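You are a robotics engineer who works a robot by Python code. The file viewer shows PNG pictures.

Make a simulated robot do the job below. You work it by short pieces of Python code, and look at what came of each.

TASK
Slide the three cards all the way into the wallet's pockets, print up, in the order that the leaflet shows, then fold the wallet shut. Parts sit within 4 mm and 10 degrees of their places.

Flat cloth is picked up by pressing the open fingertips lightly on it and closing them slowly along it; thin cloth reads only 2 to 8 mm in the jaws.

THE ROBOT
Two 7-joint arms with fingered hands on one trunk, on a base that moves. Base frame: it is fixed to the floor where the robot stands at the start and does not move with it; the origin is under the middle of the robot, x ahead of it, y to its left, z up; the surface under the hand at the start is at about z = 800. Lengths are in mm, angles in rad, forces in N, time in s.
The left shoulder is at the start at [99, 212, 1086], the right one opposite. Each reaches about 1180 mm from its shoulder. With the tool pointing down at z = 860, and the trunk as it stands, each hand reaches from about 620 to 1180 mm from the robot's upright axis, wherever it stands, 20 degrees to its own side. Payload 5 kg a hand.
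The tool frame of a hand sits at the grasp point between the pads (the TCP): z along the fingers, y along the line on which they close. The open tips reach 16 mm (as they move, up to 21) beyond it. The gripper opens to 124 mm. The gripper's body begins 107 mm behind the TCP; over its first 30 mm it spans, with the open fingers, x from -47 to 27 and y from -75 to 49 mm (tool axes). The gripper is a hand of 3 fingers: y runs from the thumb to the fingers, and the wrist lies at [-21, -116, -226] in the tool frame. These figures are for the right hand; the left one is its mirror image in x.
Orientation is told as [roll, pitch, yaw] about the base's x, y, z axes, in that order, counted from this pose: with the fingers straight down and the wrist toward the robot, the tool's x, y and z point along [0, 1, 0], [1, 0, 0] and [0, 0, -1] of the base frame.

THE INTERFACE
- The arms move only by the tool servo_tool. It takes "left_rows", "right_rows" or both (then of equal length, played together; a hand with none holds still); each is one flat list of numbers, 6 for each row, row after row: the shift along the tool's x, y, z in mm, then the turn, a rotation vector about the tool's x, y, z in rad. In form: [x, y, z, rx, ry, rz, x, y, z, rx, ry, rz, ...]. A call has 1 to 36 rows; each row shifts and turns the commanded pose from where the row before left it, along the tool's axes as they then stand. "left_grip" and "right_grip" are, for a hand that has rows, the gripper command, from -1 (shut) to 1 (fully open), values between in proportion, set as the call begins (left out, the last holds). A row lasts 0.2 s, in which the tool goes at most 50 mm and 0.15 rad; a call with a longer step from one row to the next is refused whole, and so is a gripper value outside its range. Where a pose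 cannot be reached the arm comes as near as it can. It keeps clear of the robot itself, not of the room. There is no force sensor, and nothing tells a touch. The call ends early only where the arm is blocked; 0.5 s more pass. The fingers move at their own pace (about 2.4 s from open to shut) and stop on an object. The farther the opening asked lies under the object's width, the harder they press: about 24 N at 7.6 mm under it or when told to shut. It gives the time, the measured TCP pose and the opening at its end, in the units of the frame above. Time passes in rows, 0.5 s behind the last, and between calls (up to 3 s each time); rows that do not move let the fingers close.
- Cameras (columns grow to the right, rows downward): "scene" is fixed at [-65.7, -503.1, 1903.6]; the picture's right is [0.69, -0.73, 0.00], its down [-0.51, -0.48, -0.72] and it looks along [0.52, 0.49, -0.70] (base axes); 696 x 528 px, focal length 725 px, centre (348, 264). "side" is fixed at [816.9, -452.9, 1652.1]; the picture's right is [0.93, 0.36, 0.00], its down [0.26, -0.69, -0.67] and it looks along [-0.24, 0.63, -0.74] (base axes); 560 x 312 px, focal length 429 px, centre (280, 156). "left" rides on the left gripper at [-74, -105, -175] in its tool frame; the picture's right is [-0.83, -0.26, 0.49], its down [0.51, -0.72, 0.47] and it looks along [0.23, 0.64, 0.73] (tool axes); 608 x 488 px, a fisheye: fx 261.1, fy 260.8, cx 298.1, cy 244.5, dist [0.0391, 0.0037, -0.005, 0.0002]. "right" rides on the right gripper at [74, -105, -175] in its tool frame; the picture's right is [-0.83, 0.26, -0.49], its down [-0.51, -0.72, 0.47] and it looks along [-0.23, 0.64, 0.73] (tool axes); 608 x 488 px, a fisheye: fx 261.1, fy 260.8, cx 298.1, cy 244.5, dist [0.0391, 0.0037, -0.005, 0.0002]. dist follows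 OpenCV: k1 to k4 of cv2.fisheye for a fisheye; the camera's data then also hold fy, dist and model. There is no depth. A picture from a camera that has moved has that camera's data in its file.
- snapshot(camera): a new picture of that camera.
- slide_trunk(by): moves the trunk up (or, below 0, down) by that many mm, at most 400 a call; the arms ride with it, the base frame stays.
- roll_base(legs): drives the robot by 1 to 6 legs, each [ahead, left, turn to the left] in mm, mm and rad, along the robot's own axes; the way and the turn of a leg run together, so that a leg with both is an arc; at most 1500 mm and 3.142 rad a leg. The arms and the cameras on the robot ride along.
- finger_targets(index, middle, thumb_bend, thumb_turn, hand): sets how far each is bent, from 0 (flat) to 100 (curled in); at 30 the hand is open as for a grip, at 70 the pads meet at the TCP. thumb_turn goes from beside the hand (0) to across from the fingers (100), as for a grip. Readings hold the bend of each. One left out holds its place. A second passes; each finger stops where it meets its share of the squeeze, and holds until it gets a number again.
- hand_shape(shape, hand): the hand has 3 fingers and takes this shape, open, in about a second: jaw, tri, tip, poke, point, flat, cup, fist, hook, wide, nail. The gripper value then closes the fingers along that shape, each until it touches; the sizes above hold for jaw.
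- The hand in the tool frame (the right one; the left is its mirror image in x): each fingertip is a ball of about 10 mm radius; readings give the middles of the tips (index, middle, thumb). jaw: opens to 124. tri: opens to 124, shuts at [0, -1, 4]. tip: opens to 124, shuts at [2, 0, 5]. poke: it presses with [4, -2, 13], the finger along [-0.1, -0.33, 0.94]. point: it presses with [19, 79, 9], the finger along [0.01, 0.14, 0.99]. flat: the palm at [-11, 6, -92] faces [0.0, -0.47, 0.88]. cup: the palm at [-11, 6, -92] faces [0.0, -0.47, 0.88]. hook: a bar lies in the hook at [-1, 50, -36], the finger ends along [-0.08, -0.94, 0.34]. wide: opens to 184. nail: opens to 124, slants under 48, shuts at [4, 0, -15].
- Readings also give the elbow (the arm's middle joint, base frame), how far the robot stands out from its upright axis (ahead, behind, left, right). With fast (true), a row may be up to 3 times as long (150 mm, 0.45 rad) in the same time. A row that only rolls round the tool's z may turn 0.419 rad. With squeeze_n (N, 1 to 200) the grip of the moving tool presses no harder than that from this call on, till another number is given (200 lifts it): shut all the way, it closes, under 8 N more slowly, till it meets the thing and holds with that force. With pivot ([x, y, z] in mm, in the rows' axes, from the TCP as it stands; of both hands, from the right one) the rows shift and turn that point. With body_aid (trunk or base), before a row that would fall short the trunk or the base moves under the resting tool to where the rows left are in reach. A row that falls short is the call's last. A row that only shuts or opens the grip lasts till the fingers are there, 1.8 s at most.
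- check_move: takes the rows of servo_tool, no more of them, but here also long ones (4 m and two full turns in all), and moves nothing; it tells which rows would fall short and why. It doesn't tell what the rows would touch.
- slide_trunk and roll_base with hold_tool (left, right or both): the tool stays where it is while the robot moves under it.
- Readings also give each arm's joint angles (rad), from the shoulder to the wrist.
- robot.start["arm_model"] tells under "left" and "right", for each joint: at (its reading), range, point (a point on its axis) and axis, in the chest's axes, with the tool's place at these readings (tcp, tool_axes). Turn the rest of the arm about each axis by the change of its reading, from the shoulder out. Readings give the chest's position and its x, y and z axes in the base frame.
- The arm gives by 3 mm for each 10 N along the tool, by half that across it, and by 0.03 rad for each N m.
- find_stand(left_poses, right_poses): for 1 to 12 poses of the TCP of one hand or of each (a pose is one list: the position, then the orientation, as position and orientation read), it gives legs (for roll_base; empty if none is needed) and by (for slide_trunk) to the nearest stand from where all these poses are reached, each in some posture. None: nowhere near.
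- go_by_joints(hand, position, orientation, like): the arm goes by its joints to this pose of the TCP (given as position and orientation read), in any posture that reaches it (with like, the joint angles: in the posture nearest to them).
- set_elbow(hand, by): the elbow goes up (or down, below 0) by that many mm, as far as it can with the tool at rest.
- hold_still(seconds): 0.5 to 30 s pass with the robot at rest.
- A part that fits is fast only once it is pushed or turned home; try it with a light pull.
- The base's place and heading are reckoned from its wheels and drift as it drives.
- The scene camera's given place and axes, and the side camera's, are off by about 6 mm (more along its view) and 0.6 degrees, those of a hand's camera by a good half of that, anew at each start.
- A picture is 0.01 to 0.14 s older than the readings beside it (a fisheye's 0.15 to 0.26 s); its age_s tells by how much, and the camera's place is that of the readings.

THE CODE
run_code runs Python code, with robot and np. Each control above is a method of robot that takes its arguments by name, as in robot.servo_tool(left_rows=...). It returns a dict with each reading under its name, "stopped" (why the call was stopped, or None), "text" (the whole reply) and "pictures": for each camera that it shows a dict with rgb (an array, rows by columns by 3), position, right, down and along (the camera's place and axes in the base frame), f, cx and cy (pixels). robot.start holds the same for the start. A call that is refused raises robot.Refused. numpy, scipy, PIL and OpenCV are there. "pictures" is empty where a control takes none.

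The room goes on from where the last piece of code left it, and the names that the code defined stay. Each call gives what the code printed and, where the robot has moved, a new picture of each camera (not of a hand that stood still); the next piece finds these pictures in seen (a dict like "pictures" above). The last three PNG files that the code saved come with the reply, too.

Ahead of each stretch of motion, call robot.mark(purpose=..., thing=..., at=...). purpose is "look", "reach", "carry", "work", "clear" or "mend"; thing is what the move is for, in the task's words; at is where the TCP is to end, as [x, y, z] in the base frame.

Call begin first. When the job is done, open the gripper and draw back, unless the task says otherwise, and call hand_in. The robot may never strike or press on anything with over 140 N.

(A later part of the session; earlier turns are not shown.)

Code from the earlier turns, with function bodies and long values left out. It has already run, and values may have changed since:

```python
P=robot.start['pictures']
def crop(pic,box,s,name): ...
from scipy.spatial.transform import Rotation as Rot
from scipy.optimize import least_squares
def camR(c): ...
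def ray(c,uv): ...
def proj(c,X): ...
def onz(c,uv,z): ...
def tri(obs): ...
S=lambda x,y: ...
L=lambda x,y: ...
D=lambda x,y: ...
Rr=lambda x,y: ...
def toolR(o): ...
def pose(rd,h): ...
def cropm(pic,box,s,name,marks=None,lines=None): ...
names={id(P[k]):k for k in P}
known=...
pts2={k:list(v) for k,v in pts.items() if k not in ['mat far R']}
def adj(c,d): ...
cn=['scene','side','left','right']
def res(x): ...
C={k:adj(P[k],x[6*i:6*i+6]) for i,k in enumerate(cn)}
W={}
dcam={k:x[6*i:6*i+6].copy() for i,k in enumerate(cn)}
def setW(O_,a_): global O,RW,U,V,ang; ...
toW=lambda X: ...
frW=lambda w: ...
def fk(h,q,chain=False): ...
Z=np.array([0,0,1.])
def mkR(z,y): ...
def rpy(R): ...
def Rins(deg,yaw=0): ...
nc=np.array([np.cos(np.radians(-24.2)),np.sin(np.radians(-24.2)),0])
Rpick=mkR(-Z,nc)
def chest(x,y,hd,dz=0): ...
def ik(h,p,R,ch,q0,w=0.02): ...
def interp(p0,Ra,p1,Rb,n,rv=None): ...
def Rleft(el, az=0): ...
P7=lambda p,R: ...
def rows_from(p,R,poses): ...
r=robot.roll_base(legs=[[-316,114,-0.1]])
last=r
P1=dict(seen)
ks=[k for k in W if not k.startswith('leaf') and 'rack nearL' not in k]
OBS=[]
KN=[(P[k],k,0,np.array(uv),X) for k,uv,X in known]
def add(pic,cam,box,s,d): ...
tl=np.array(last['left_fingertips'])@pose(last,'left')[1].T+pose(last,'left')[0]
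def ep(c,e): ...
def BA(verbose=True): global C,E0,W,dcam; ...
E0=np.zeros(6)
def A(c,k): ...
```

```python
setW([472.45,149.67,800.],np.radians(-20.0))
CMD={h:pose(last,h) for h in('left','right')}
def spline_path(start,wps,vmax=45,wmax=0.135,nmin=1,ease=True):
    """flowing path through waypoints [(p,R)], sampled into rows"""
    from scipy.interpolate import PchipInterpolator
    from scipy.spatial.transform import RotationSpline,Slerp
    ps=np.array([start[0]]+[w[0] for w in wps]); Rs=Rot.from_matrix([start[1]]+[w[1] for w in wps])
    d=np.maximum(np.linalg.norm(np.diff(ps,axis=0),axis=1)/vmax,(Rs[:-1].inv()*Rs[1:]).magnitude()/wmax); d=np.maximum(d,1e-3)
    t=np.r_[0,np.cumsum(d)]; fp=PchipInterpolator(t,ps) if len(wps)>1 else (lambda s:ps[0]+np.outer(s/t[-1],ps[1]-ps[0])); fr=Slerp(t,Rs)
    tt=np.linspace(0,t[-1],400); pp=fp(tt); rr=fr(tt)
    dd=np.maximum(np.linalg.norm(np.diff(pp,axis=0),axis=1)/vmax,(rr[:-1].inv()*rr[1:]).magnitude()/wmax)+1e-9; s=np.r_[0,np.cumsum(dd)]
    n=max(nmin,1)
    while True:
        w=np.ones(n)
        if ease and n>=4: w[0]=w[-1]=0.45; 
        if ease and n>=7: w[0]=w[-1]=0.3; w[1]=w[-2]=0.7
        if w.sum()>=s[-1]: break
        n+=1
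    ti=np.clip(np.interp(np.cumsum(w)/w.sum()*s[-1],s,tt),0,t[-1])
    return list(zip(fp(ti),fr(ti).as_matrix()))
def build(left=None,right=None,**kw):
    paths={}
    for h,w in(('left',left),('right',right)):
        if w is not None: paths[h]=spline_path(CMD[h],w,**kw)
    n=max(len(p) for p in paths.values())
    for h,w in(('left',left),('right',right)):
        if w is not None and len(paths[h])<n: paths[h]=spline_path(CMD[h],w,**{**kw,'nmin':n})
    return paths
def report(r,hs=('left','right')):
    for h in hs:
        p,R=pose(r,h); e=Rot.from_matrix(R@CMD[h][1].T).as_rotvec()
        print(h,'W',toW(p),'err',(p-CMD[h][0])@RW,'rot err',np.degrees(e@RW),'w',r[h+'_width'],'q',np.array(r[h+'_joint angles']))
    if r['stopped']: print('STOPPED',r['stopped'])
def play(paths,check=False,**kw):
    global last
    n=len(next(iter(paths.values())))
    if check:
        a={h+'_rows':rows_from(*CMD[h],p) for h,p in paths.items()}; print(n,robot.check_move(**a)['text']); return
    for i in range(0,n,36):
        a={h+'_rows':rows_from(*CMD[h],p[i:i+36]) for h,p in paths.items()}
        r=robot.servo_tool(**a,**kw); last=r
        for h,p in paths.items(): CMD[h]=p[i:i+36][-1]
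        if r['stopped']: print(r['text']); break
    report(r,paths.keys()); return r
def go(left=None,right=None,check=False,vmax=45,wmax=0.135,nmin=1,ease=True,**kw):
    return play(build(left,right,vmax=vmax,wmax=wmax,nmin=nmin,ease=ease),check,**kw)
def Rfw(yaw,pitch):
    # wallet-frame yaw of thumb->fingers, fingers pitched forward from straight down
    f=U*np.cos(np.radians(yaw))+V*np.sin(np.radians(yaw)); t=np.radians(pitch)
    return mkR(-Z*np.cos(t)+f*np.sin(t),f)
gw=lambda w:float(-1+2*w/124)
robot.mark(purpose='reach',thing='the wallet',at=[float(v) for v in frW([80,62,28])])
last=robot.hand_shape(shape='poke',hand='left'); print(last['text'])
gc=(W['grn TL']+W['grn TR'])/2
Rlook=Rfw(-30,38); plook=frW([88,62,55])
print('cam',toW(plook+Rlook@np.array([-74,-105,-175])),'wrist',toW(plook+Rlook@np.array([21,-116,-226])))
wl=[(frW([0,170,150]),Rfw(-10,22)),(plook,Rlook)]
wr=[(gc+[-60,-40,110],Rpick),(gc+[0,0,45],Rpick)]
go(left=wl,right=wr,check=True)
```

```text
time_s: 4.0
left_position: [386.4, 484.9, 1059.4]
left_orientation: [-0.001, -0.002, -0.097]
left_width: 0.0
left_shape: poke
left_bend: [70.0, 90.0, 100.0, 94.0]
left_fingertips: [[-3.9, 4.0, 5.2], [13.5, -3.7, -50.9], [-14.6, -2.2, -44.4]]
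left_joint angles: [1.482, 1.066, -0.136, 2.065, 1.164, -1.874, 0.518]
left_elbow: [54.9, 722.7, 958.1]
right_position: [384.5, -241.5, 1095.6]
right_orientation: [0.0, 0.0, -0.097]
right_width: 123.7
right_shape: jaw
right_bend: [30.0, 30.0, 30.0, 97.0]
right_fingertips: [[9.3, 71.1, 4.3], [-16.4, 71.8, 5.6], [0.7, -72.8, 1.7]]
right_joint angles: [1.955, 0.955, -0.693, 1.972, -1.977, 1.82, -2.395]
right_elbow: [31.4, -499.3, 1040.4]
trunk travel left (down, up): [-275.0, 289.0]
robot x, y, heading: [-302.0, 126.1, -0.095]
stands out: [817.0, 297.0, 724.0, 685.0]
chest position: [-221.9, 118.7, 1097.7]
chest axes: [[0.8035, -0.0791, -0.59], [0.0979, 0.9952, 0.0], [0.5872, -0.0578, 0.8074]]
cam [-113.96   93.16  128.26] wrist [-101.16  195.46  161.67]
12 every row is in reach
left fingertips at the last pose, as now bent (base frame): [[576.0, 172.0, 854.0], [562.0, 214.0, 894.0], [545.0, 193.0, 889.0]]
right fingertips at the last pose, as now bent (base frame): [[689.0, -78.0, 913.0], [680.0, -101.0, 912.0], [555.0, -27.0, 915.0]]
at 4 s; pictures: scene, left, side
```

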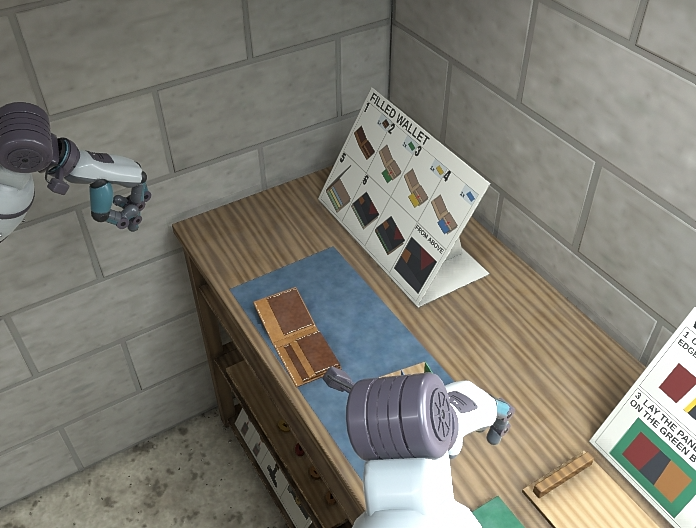

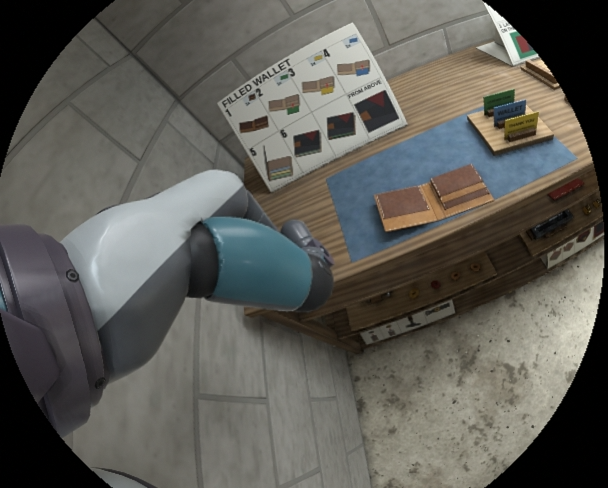

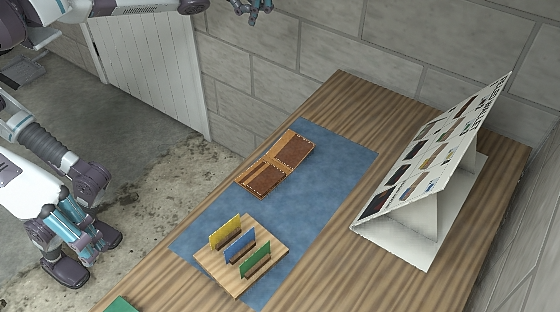

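```python
P1b=dict(seen)
CMD={h:pose(last,h) for h in('left','right')}
robot.mark(purpose='reach',thing='the green card and the wallet',at=[float(v) for v in gc+[0,0,45]])
r=go(left=wl,right=wr,right_grip=gw(28))
print(r['text'])
```

```text
left W [87.24 59.56 53.6 ] err [-0.76 -2.44 -1.4 ] rot err [ 0.14  0.33 -0.05] w 0.0 q [ 1.25  0.64 -0.42  1.76  1.23 -0.78 -0.34]
right W [ 212.41 -144.01  116.3 ] err [ 0.53 -0.54  0.71] rot err [-0.07 -0.17 -0.15] w 27.2 q [ 2.01  0.45 -1.15  1.45 -2.4   1.63 -2.01]
time_s: 6.8
left_position: [574.8, 175.8, 853.6]
left_orientation: [-0.001, -0.657, -0.873]
left_width: 0.0
left_shape: poke
left_bend: [70.0, 93.0, 100.0, 100.0]
left_fingertips: [[-5.5, 2.5, 4.2], [12.6, -4.5, -55.9], [-9.2, -3.9, -51.2]]
left_joint angles: [1.246, 0.637, -0.419, 1.761, 1.234, -0.777, -0.344]
left_elbow: [93.5, 575.9, 786.9]
right_position: [622.8, -58.3, 916.3]
right_orientation: [-0.001, -0.003, -0.425]
right_width: 27.2
right_shape: jaw
right_bend: [61.0, 61.0, 61.0, 100.0]
right_fingertips: [[8.3, 23.4, 6.1], [-15.2, 24.1, 5.5], [0.1, -24.5, 4.2]]
right_joint angles: [2.011, 0.452, -1.15, 1.447, -2.405, 1.628, -2.009]
right_elbow: [194.0, -316.3, 1017.1]
left joints allow a turn about the tool's z of: [2.967, -2.618]
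right joints allow a turn about the tool's z of: [1.745, -0.873]
trunk travel left (down, up): [-275.0, 289.0]
robot x, y, heading: [-302.0, 126.1, -0.095]
stands out: [1006.0, 297.0, 579.0, 486.0]
chest position: [-221.8, 118.5, 1097.5]
chest axes: [[0.8034, -0.079, -0.5901], [0.0979, 0.9952, 0.0001], [0.5873, -0.0579, 0.8073]]
at 7 s; pictures: scene, right, left, side
```

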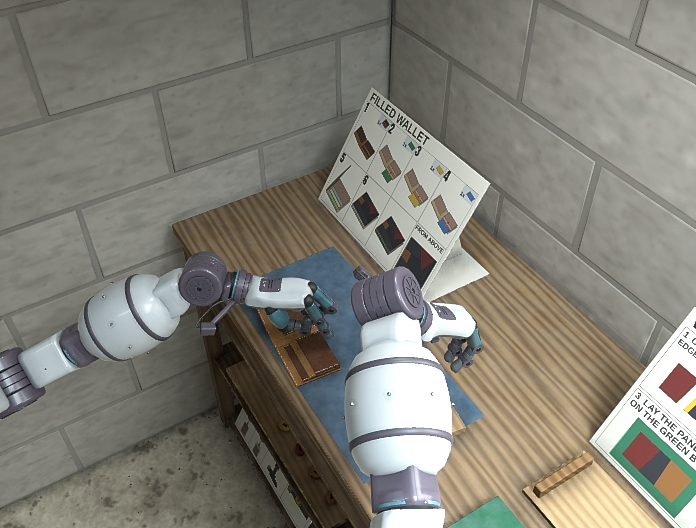

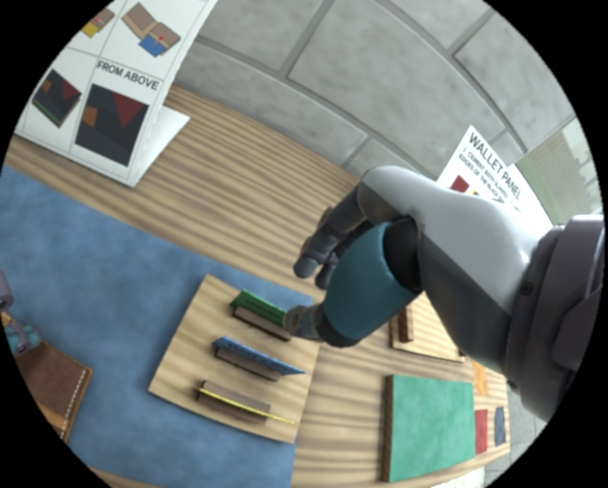

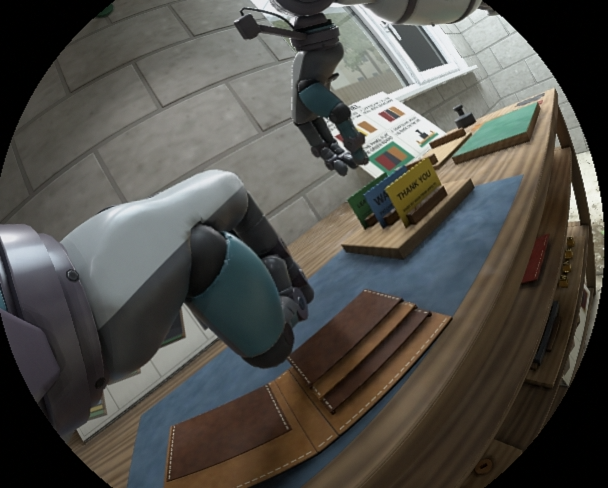

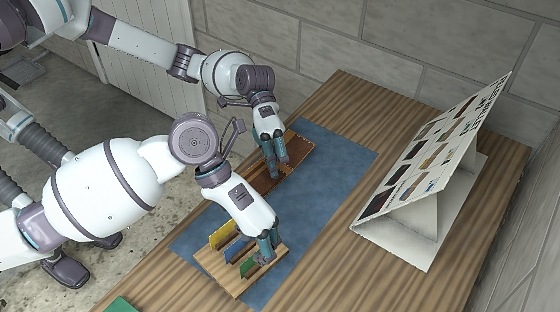

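```python
P2=dict(seen)
def gam(pic,g=0.6):
    p=dict(pic); p['rgb']=(255*(pic['rgb']/255.)**g).astype(np.uint8); return p
ks=[k for k in W if not k.startswith('leaf')]
cropm(gam(P2['left']),(275,280,460,460),7,'a.png',proj(A(P2['left'],'left'),[W[k] for k in ks]))
cropm(P2['right'],(140,245,340,450),6,'b.png',proj(A(P2['right'],'right'),[W[k] for k in ks]))
cropm(gam(P2['left']),(285,80,485,265),6,'c.png',proj(A(P2['left'],'left'),[W[k] for k in ks]))
for k in('left','right'): print({a:b for a,b in P2[k].items() if a!='rgb'})
```

```text
{'position': array([396. , 273.7, 927.6]), 'right': array([-0.58, -0.6 , -0.55]), 'down': array([ 0.21,  0.54, -0.81]), 'along': array([ 0.79, -0.58, -0.19]), 'f': 261.1, 'cx': 298.1, 'cy': 244.5, 'fy': 260.8, 'dist': array([ 0.04,  0.  , -0.01,  0.  ]), 'model': 'fisheye', 'age_s': 0.194}
{'position': array([ 555.5,   54.1, 1091.6]), 'right': array([-0.1 , -0.86,  0.49]), 'down': array([-0.87, -0.17, -0.47]), 'along': array([ 0.49, -0.48, -0.73]), 'f': 261.1, 'cx': 298.1, 'cy': 244.5, 'fy': 260.8, 'dist': array([ 0.04,  0.  , -0.01,  0.  ]), 'model': 'fisheye', 'age_s': 0.156}
at 7 s; pictures: a.png, b.png, c.png
```

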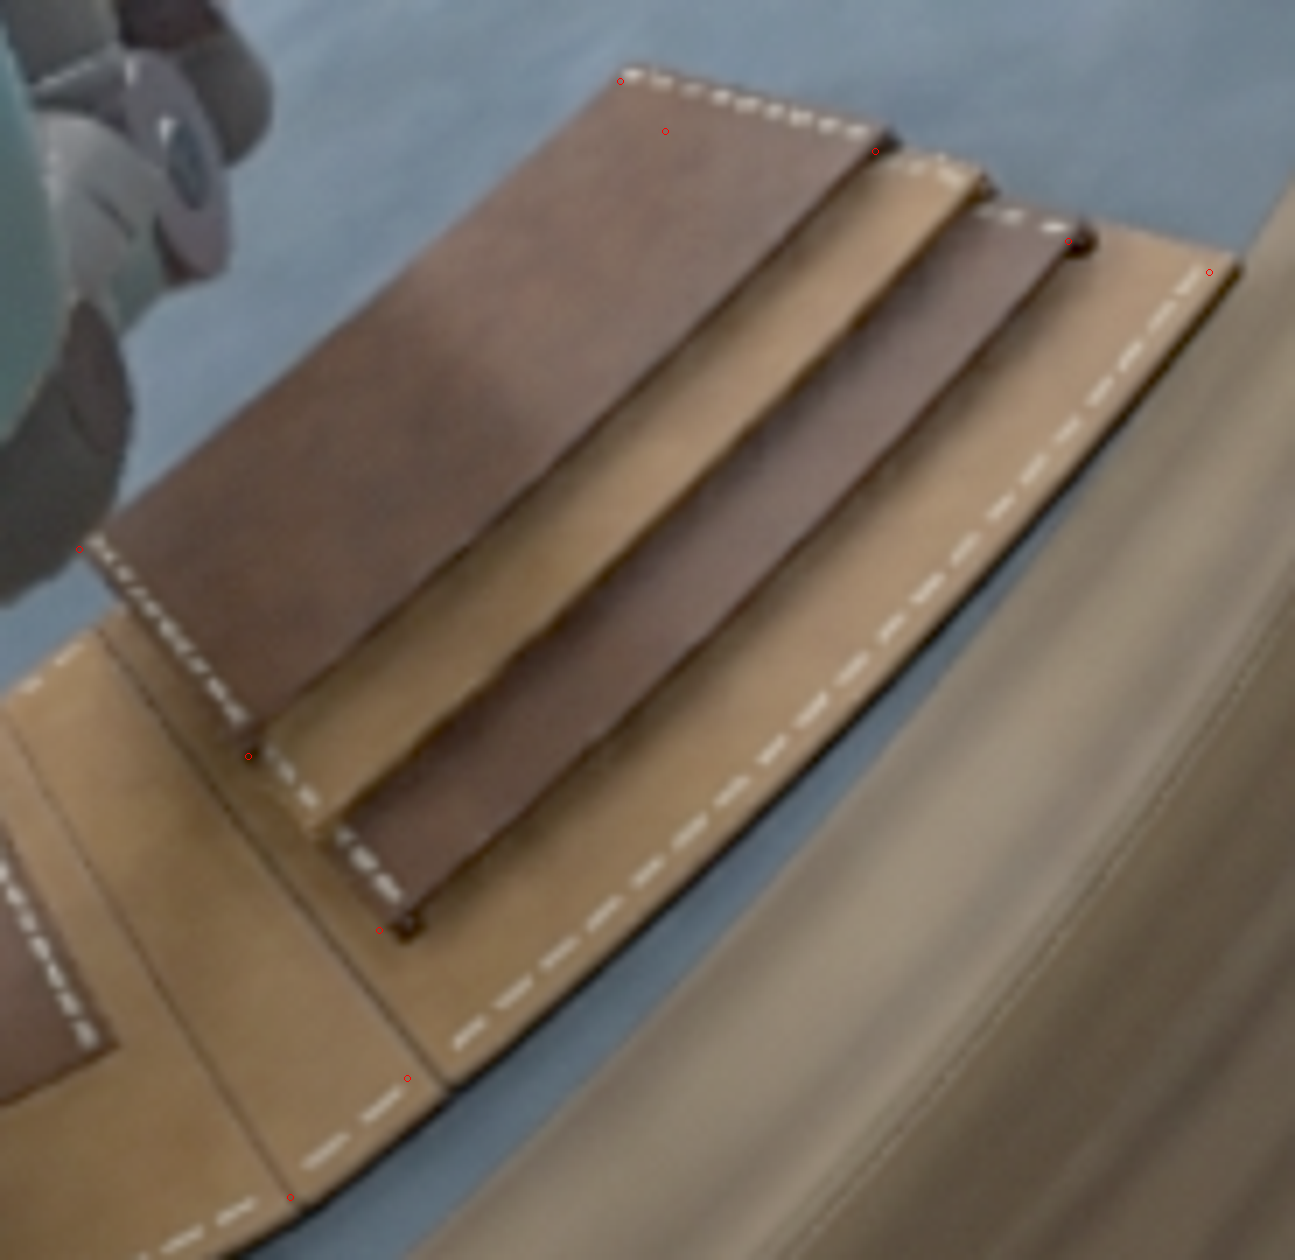

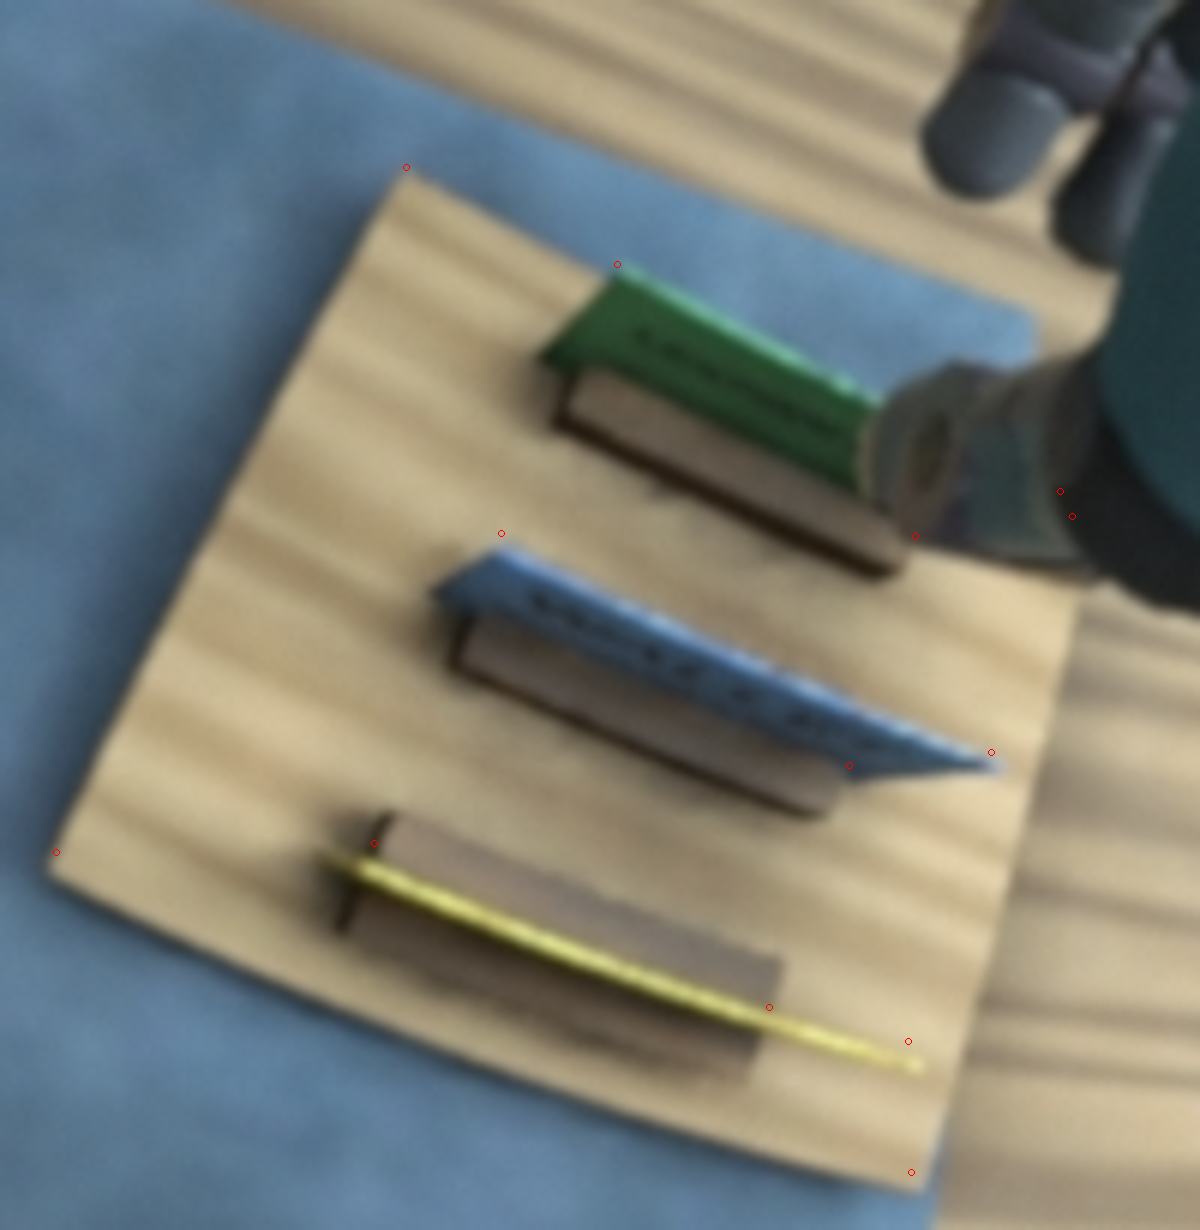

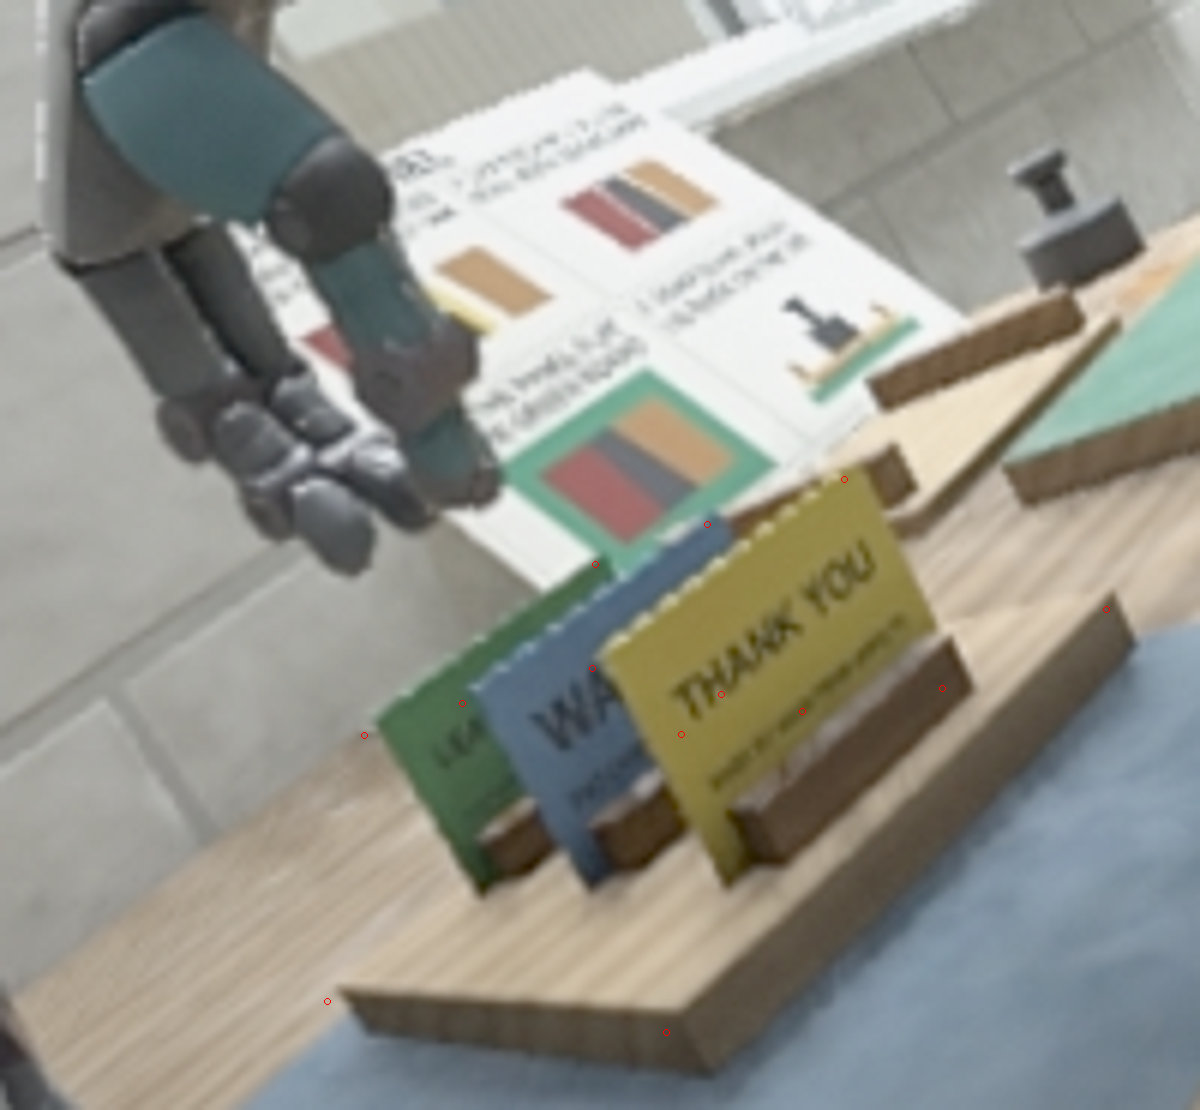

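```python
def snap(*cs):
    out={}
    for c in cs:
        r=robot.snapshot(camera=c); out[c]=r['pictures'][c]
    return out,r
P3,r=snap('left','right'); print(r['text'][:900])
for k in('left','right'): print(P3[k]['position']-P2[k]['position'])
cropm(gam(P3['left']),(355,282,460,345),12,'a.png')
cropm(gam(P3['left']),(280,350,370,460),11,'b.png')
cropm(gam(P3['right']),(0,320,110,450),9,'c.png')
```

```text
taken
[0. 0. 0.]
[0. 0. 0.]
at 7 s; pictures: a.png, b.png, c.png
```

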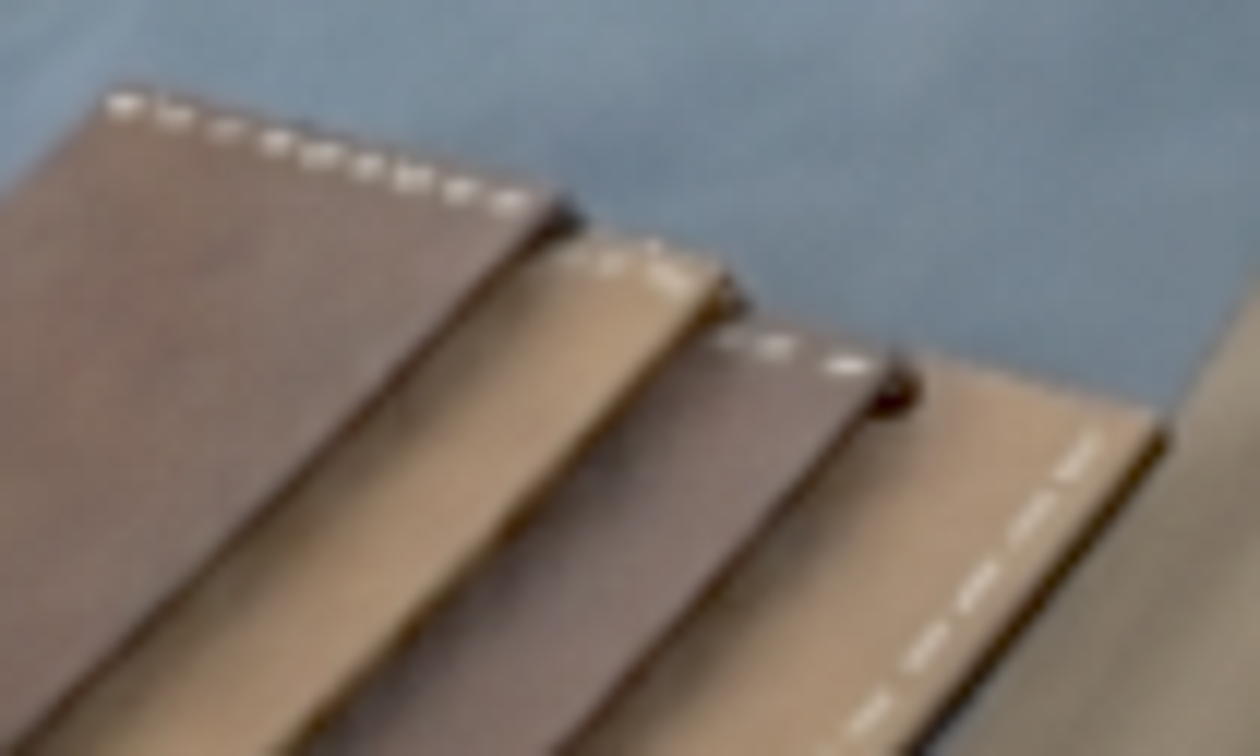

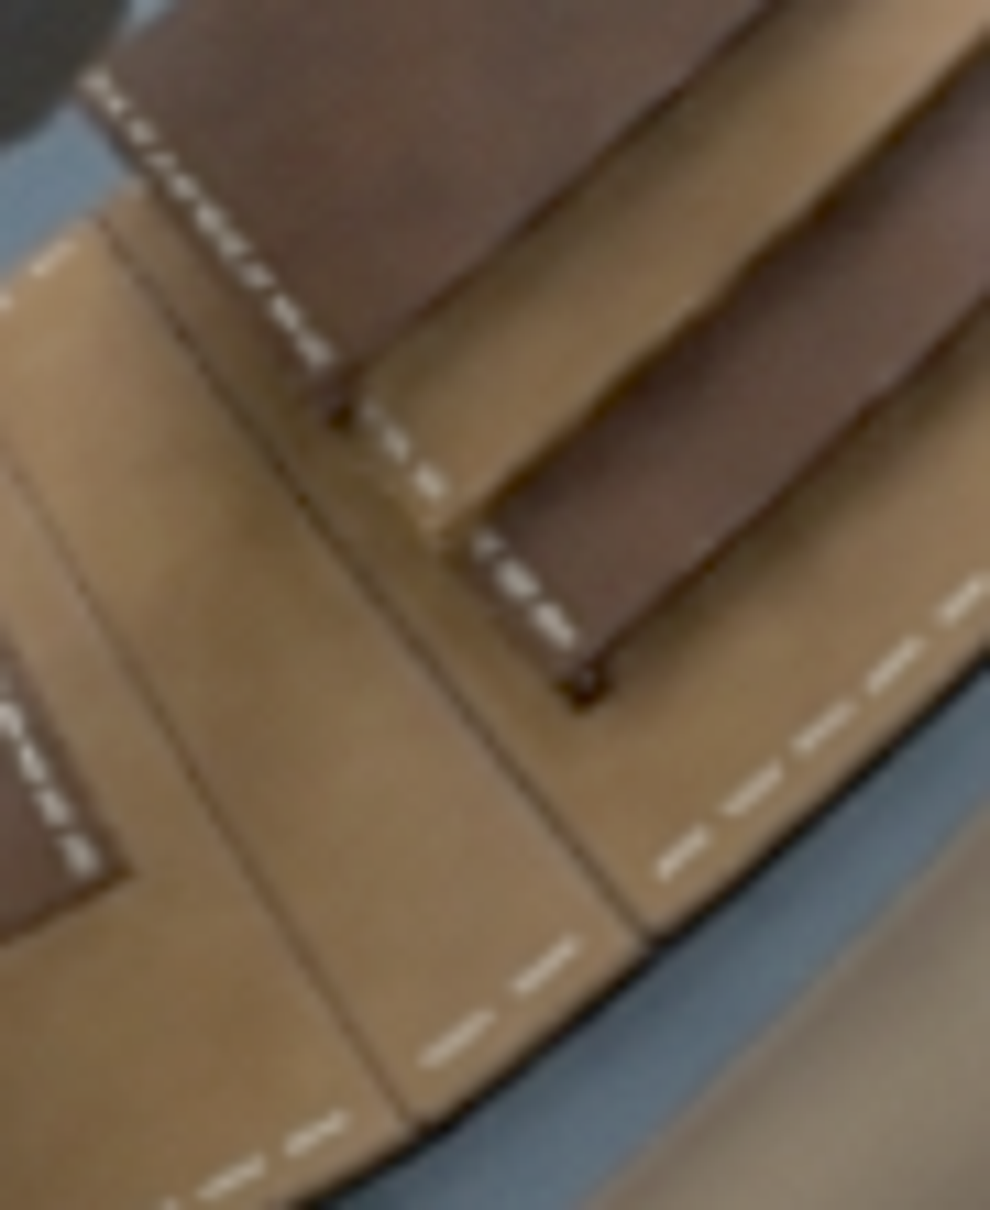

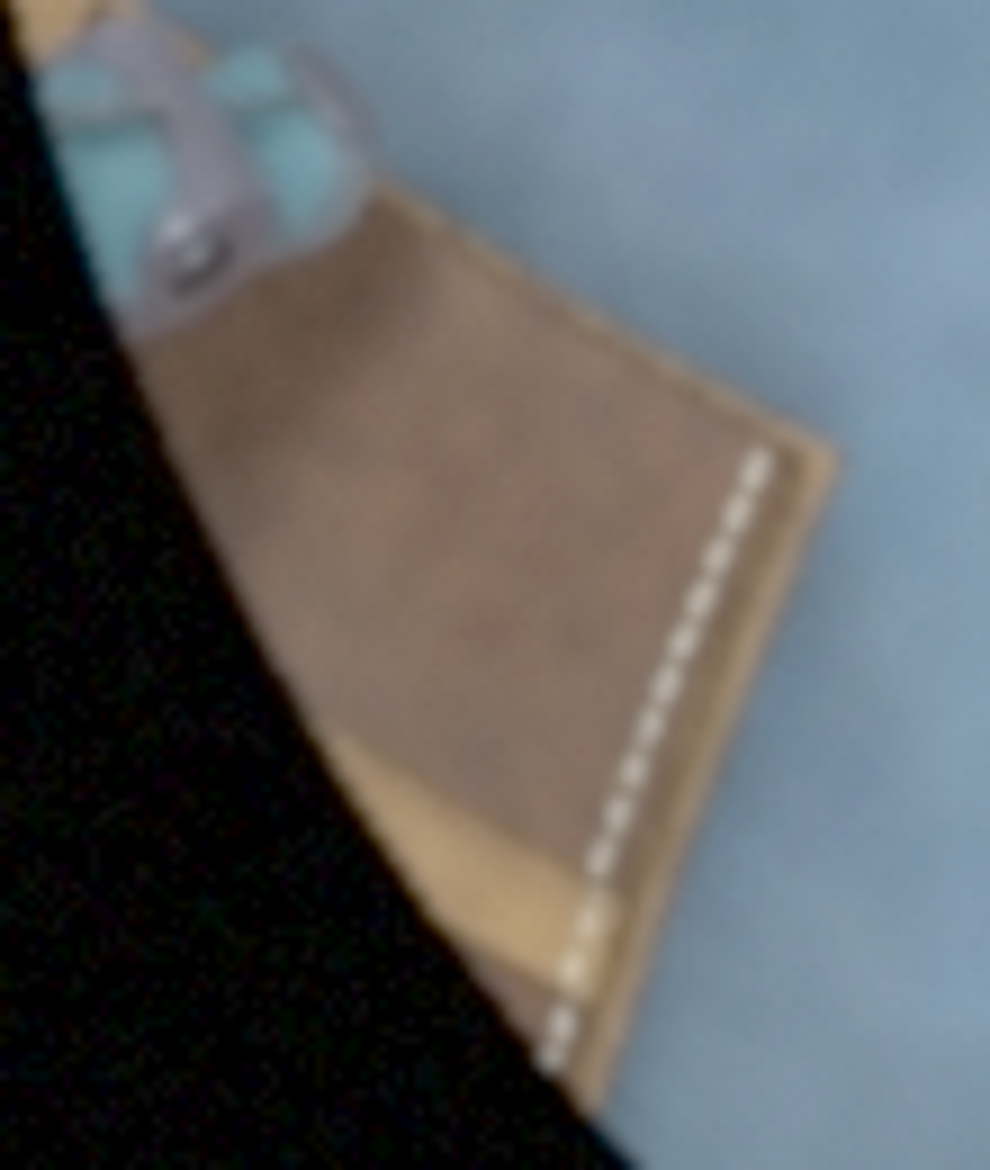

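```python
add(P3['left'],'left',(355,282),12,{'top pocket far R':(122,75),'top pocket near R':(563,190),'mid pocket near R':(727,264),'low pocket near R':(902,352),'base near R':(1165,420),'sp R out':(923,392),'sp R in':(880,421)})
add(P3['left'],'left',(280,350),11,{'top pocket far L':(70,85),'top pocket near L':(328,385),'mid pocket near L':(436,523),'low pocket near L':(570,668),'hinge1 near':(650,938),'hinge2 near':(420,1122),'sp L out':(580,710),'sp L in':(612,685)})
add(P3['left'],'left',(285,80),6,{'grn TL':(374,718),'grn TR':(607,553),'blu TL':(471,685),'blu TR':(718,511),'yel TL':(602,650),'yel TR':(858,463),'rack farL':(338,987),'rack nearL':(683,1010),'rack nearR':(1114,590),'grn BL':(481,897),'blu BL':(593,891),'yel BL':(729,887)})
add(P3['right'],'right',(140,245),6,{'grn TL':(620,268),'blu TL':(498,548),'blu TR':(1003,768),'yel TR':(927,1067),'rack farL':(408,170),'rack nearL':(46,872),'rack nearR':(923,1193),'grn BL':(538,355),'blu BL':(432,594),'yel BL':(318,852)})
add(P3['right'],'right',(0,320),9,{'base far R':(842,447),'top pocket far R':(778,437)})
from scipy.sparse import lil_matrix
WP=dict(x=472.5,y=149.7,z=801.,a=-20.,D=94.,H1=104.5,H2=119.,v0=3.7,v1=98.,u1=14.6,du=13.,u4=91.8,h=3.9,sw=2.5,FL=104.,fa=12.)
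def wpts(p):
    fa=np.radians(p['fa']); fv=p['H2']+p['FL']*np.cos(fa); fz=p['FL']*np.sin(fa)
    d={'base near R':(0,0,0),'base far R':(p['D'],0,0),'hinge1 near':(0,p['H1'],0),'hinge2 near':(0,p['H2'],0),'flap near':(0,fv,fz),'flap far':(p['D'],fv,fz),
       'top pocket far R':(p['u4'],p['v0'],3*p['h']),'top pocket far L':(p['u4'],p['v1'],3*p['h']),
       'sp R out':(p['u1'],p['v0'],0),'sp R in':(p['u1'],p['v0']+p['sw'],0),'sp L out':(p['u1'],p['v1'],0),'sp L in':(p['u1'],p['v1']-p['sw'],0)}
    for i,n in enumerate(['low','mid','top']):
        d[n+' pocket near R']=(p['u1']+i*p['du'],p['v0'],(i+1)*p['h']); d[n+' pocket near L']=(p['u1']+i*p['du'],p['v1'],(i+1)*p['h'])
    Rz=Rot.from_euler('z',p['a'],degrees=True).as_matrix()
    return {k:Rz@np.array(v,float)+[p['x'],p['y'],p['z']] for k,v in d.items()}
PN={}
loose={id(P1['left']),id(P1['right'])}
def BA2():
    global dcam,E0,W,C,WP
    wk=list(WP); mk=list(wpts(WP)); keys=sorted({o[4] for o in OBS}-set(mk)); allk=keys+mk; ki={k:i for i,k in enumerate(allk)}
    grp={}
    for o in OBS: grp.setdefault((id(o[0]),o[1],o[2]),[]).append(o)
    G=[(v[0][0],v[0][1],v[0][2],np.array([o[3] for o in v]),np.array([ki[o[4]] for o in v])) for v in grp.values()]
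    hp=[id(g[0]) for g in G if g[1] in('left','right')]; nP=len(keys); o1=30+3*nP; o2=o1+len(wk)
    def cam(x,c,n,e):
        d=x[6*cn.index(n):6*cn.index(n)+6]
        if id(c) in hp: j=hp.index(id(c)); d=d+x[o2+6*j:o2+6*j+6]
        c=adj(c,d); return ep(c,x[24:30]) if e==0 else c
    def allX(x): return np.r_[x[30:o1].reshape(-1,3),np.array(list(wpts(dict(zip(wk,x[o1:o2]))).values()))]
    def res(x):
        r=[]
        for i in range(4):
            s=1 if i<2 else .55
            r+=[x[6*i:6*i+3]/(np.array([4,4,8])*s),x[6*i+3:6*i+6]/(0.008*s)]
        r+=[x[24:30]/np.array([10,10,.5,.0005,.0005,.02])]
        for j,i in enumerate(hp): r.append(x[o2+6*j:o2+6*j+6]/(np.array([.5,.5,.5,.0015,.0015,.0015])*(4 if i in loose else 1)))
        X=allX(x)
        for c,n,e,uv,ix in G: r.append(((proj(cam(x,c,n,e),X[ix])-uv)/0.5).ravel())
        for c,n,e,uv,Xk in KN:
            cc=adj(c,x[6*cn.index(n):6*cn.index(n)+6])
            if e==1 and n in('scene','side'): cc=ep(cc,x[24:30])
            r.append((proj(cc,Xk)[0]-uv)/(1.5 if n in('scene','side') else 3))
        return np.concatenate(r)
    for k in keys:
        if k not in W: W[k]=tri([(o[0],o[3]) for o in OBS if o[4]==k])[0]
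    x0=np.r_[np.concatenate([dcam[k] for k in cn]),E0,np.concatenate([W[k] for k in keys]),[WP[k] for k in wk],np.concatenate([PN.get(i,np.zeros(6)) for i in hp])]
    so=least_squares(res,x0,loss='soft_l1',x_scale='jac',max_nfev=25); x=so.x
    dcam={k:x[6*i:6*i+6].copy() for i,k in enumerate(cn)}; E0=x[24:30].copy(); X=allX(x); WP=dict(zip(wk,x[o1:o2]))
    for j,i in enumerate(hp): PN[i]=x[o2+6*j:o2+6*j+6].copy()
    for k in allk: W[k]=X[ki[k]].copy()
    C={k:ep(adj(P[k],dcam[k]),E0) for k in cn}
    sd=np.sqrt(np.diag(np.linalg.pinv(so.jac.T@so.jac)))
    for k in cn: print(k,dcam[k][:3],np.degrees(dcam[k][3:]))
    print('drift',E0[:3],np.degrees(E0[3:])); print({k:(round(float(WP[k]),2),round(float(s),2)) for k,s in zip(wk,sd[o1:o2])})
    for c,n,e,uv,ix in G:
        d=proj(cam(x,c,n,e),X[ix])-uv; print(n,e,'rms',np.sqrt((d**2).mean()).round(2),PN.get(id(c),np.zeros(6))[:3],[(allk[i],dd.round(1).tolist()) for i,dd in zip(ix,d) if np.abs(dd).max()>1.2])
import time; t=time.time(); BA2(); print(time.time()-t)
for k in W:
    if k[:3] in('grn','blu','yel','rac','mat','tab'): print(k.ljust(14),W[k])
```

```text
scene [ 2.79 -6.5  -0.93] [ 0.57 -0.73  0.04]
side [ 1.18  1.62 -8.94] [0.07 0.13 0.27]
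left [-1.52  1.83 -1.06] [ 0.13 -0.1   0.05]
right [-2.07  4.11 -2.34] [-0.1  -0.6   0.18]
drift [4.87 1.58 0.08] [0.   0.   0.12]
{'x': (468.08, 1.47), 'y': (151.83, 1.29), 'z': (803.96, 1.41), 'a': (-19.91, 0.21), 'D': (95.15, 0.54), 'H1': (103.66, 0.63), 'H2': (119.02, 0.64), 'v0': (3.42, 0.4), 'v1': (97.58, 0.53), 'u1': (15.85, 0.33), 'du': (12.65, 0.22), 'u4': (92.7, 0.51), 'h': (3.87, 0.15), 'sw': (1.77, 0.38), 'FL': (104.07, 0.56), 'fa': (12.78, 0.53)}
scene 0 rms 0.4 [0. 0. 0.] [('hinge1 near', [-0.3, 1.4])]
left 0 rms 0.25 [ 0.19 -0.07 -0.04] []
side 0 rms 0.41 [0. 0. 0.] [('leaf BR', [0.1, 1.2])]
right 0 rms 0.3 [-0.17 -0.09 -0.13] []
left 1 rms 0.33 [ 0.23  1.25 -2.86] []
right 1 rms 0.38 [ 0.88  0.29 -2.01] []
left 1 rms 0.48 [-0.25  0.14  0.09] [('sp R in', [2.1, -0.2]), ('sp L out', [1.6, -0.4])]
right 1 rms 0.28 [0.03 0.18 0.2 ] []
5.675313711166382
mat near L     [547.29 447.52 799.92]
mat far L      [794.5  379.39 801.33]
rack nearL     [543.33  63.67 818.31]
rack farL      [671.09   7.07 818.51]
rack farR      [ 608.08 -137.1   815.42]
rack nearR     [479.3  -82.57 817.77]
yel TL         [547.6   21.02 873.31]
yel TR         [512.84 -56.76 872.66]
yel BR         [514.85 -56.14 821.43]
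blu TL         [591.11   2.21 873.56]
blu TR         [556.77 -75.66 872.82]
blu BR         [558.14 -76.19 821.3 ]
grn TL         [635.29 -17.3  872.33]
grn TR         [600.22 -95.31 872.52]
grn BR         [602.75 -95.31 821.08]
table corner   [590.75 712.68 800.84]
blu BL         [592.03   0.87 820.12]
grn BL         [636.73 -18.59 820.01]
yel BL         [548.43  20.6  820.05]
at 7 s; pictures: none, as the robot has not moved
```

```python
setW([WP['x'],WP['y'],WP['z']],np.radians(WP['a']))   # z=0 is now the wallet's inner face
VC=(WP['v0']+WP['v1'])/2
gc=(W['grn TL']+W['grn TR'])/2; e=W['grn TL']-W['grn TR']; print(gc,np.degrees(np.arctan2(e[0],e[1])))
pgr=np.array([gc[0],gc[1],871.0])+nc*0.8
robot.mark(purpose='reach',thing='the green card',at=[float(v) for v in pgr])
go(right=[(pgr+[0,0,18],Rpick),(pgr,Rpick)],vmax=16)
r=robot.servo_tool(right_rows=[0.]*6,right_grip=-1,squeeze_n=10); last=r
print(r['text'])
```

```text
[617.76 -56.3  872.42] 24.20525779044608
right W [ 211.92 -145.13   66.64] err [-0.49 -0.36 -0.4 ] rot err [-0.06  0.   -0.15] w 27.2 q [ 1.96  0.47 -1.18  1.47 -2.43  1.59 -1.98]
time_s: 9.4
left_position: [575.1, 175.7, 853.3]
left_orientation: [0.0, -0.658, -0.871]
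left_width: 0.0
left_shape: poke
left_bend: [70.0, 93.0, 100.0, 100.0]
left_fingertips: [[-5.5, 2.5, 4.2], [12.6, -4.5, -55.9], [-9.2, -3.9, -51.2]]
left_joint angles: [1.246, 0.635, -0.419, 1.761, 1.234, -0.777, -0.344]
left_elbow: [93.5, 575.9, 786.9]
right_position: [617.4, -55.9, 871.3]
right_orientation: [-0.001, -0.002, -0.422]
right_width: 0.0
right_shape: jaw
right_bend: [70.0, 70.0, 70.0, 100.0]
right_fingertips: [[9.7, 6.3, 5.2], [-16.0, 7.8, 5.0], [0.1, -11.6, 4.0]]
right_joint angles: [1.962, 0.464, -1.178, 1.466, -2.431, 1.59, -1.976]
right_elbow: [186.9, -321.8, 996.5]
right joints allow a turn about the tool's z of: [1.92, -0.873]
trunk travel left (down, up): [-275.0, 289.0]
robot x, y, heading: [-302.0, 126.1, -0.095]
stands out: [990.0, 297.0, 579.0, 490.0]
chest position: [-221.6, 118.6, 1097.4]
chest axes: [[0.8033, -0.0791, -0.5903], [0.098, 0.9952, 0.0], [0.5874, -0.0579, 0.8072]]
at 9 s; pictures: scene, right, side
```

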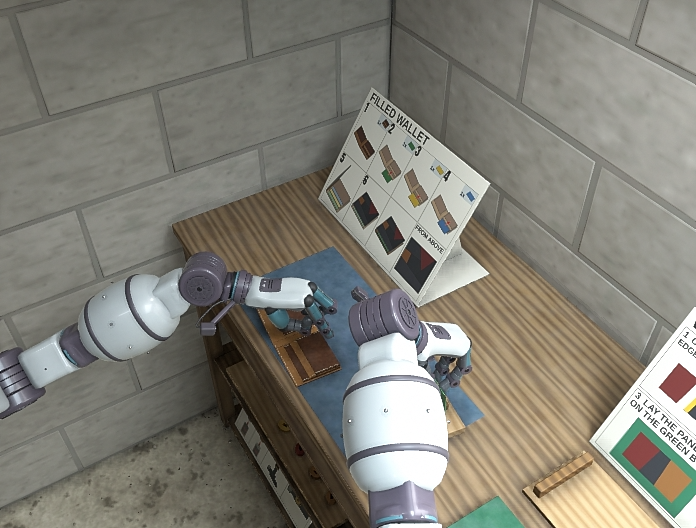

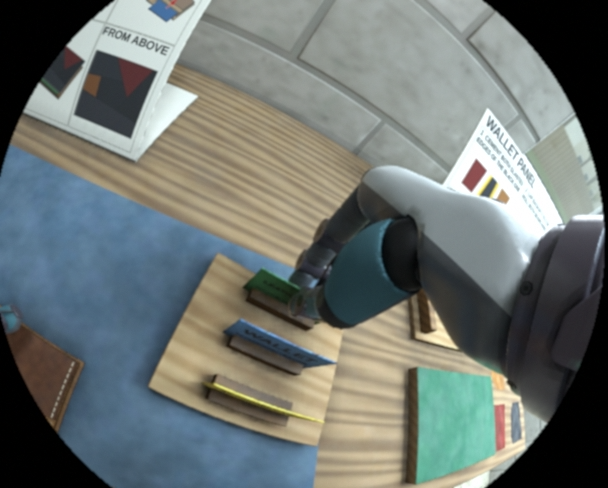

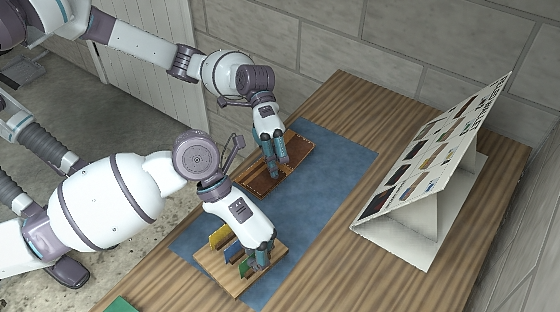

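```python
P4,_=snap('left','right','side','scene')
def tipsW(r,h):
    p,R=pose(r,h); return np.array(r[h+'_fingertips'])@R.T+p
tp=tipsW(last,'right'); print(tp)
cropm(gam(P4['left']),(320,120,420,240),10,'a.png',proj(A(P4['left'],'left'),tp))
cropm(gam(P4['right']),(230,230,360,350),9,'b.png',proj(A(P4['right'],'right'),tp))
cropm(gam(P4['side']),(200,200,300,300),10,'c.png',proj(C['side'],tp))
```

```text
[[627.13 -49.64 866.1 ]
 [617.97 -73.7  866.33]
 [606.86 -51.06 867.28]]
at 10 s; pictures: a.png, b.png, c.png
```

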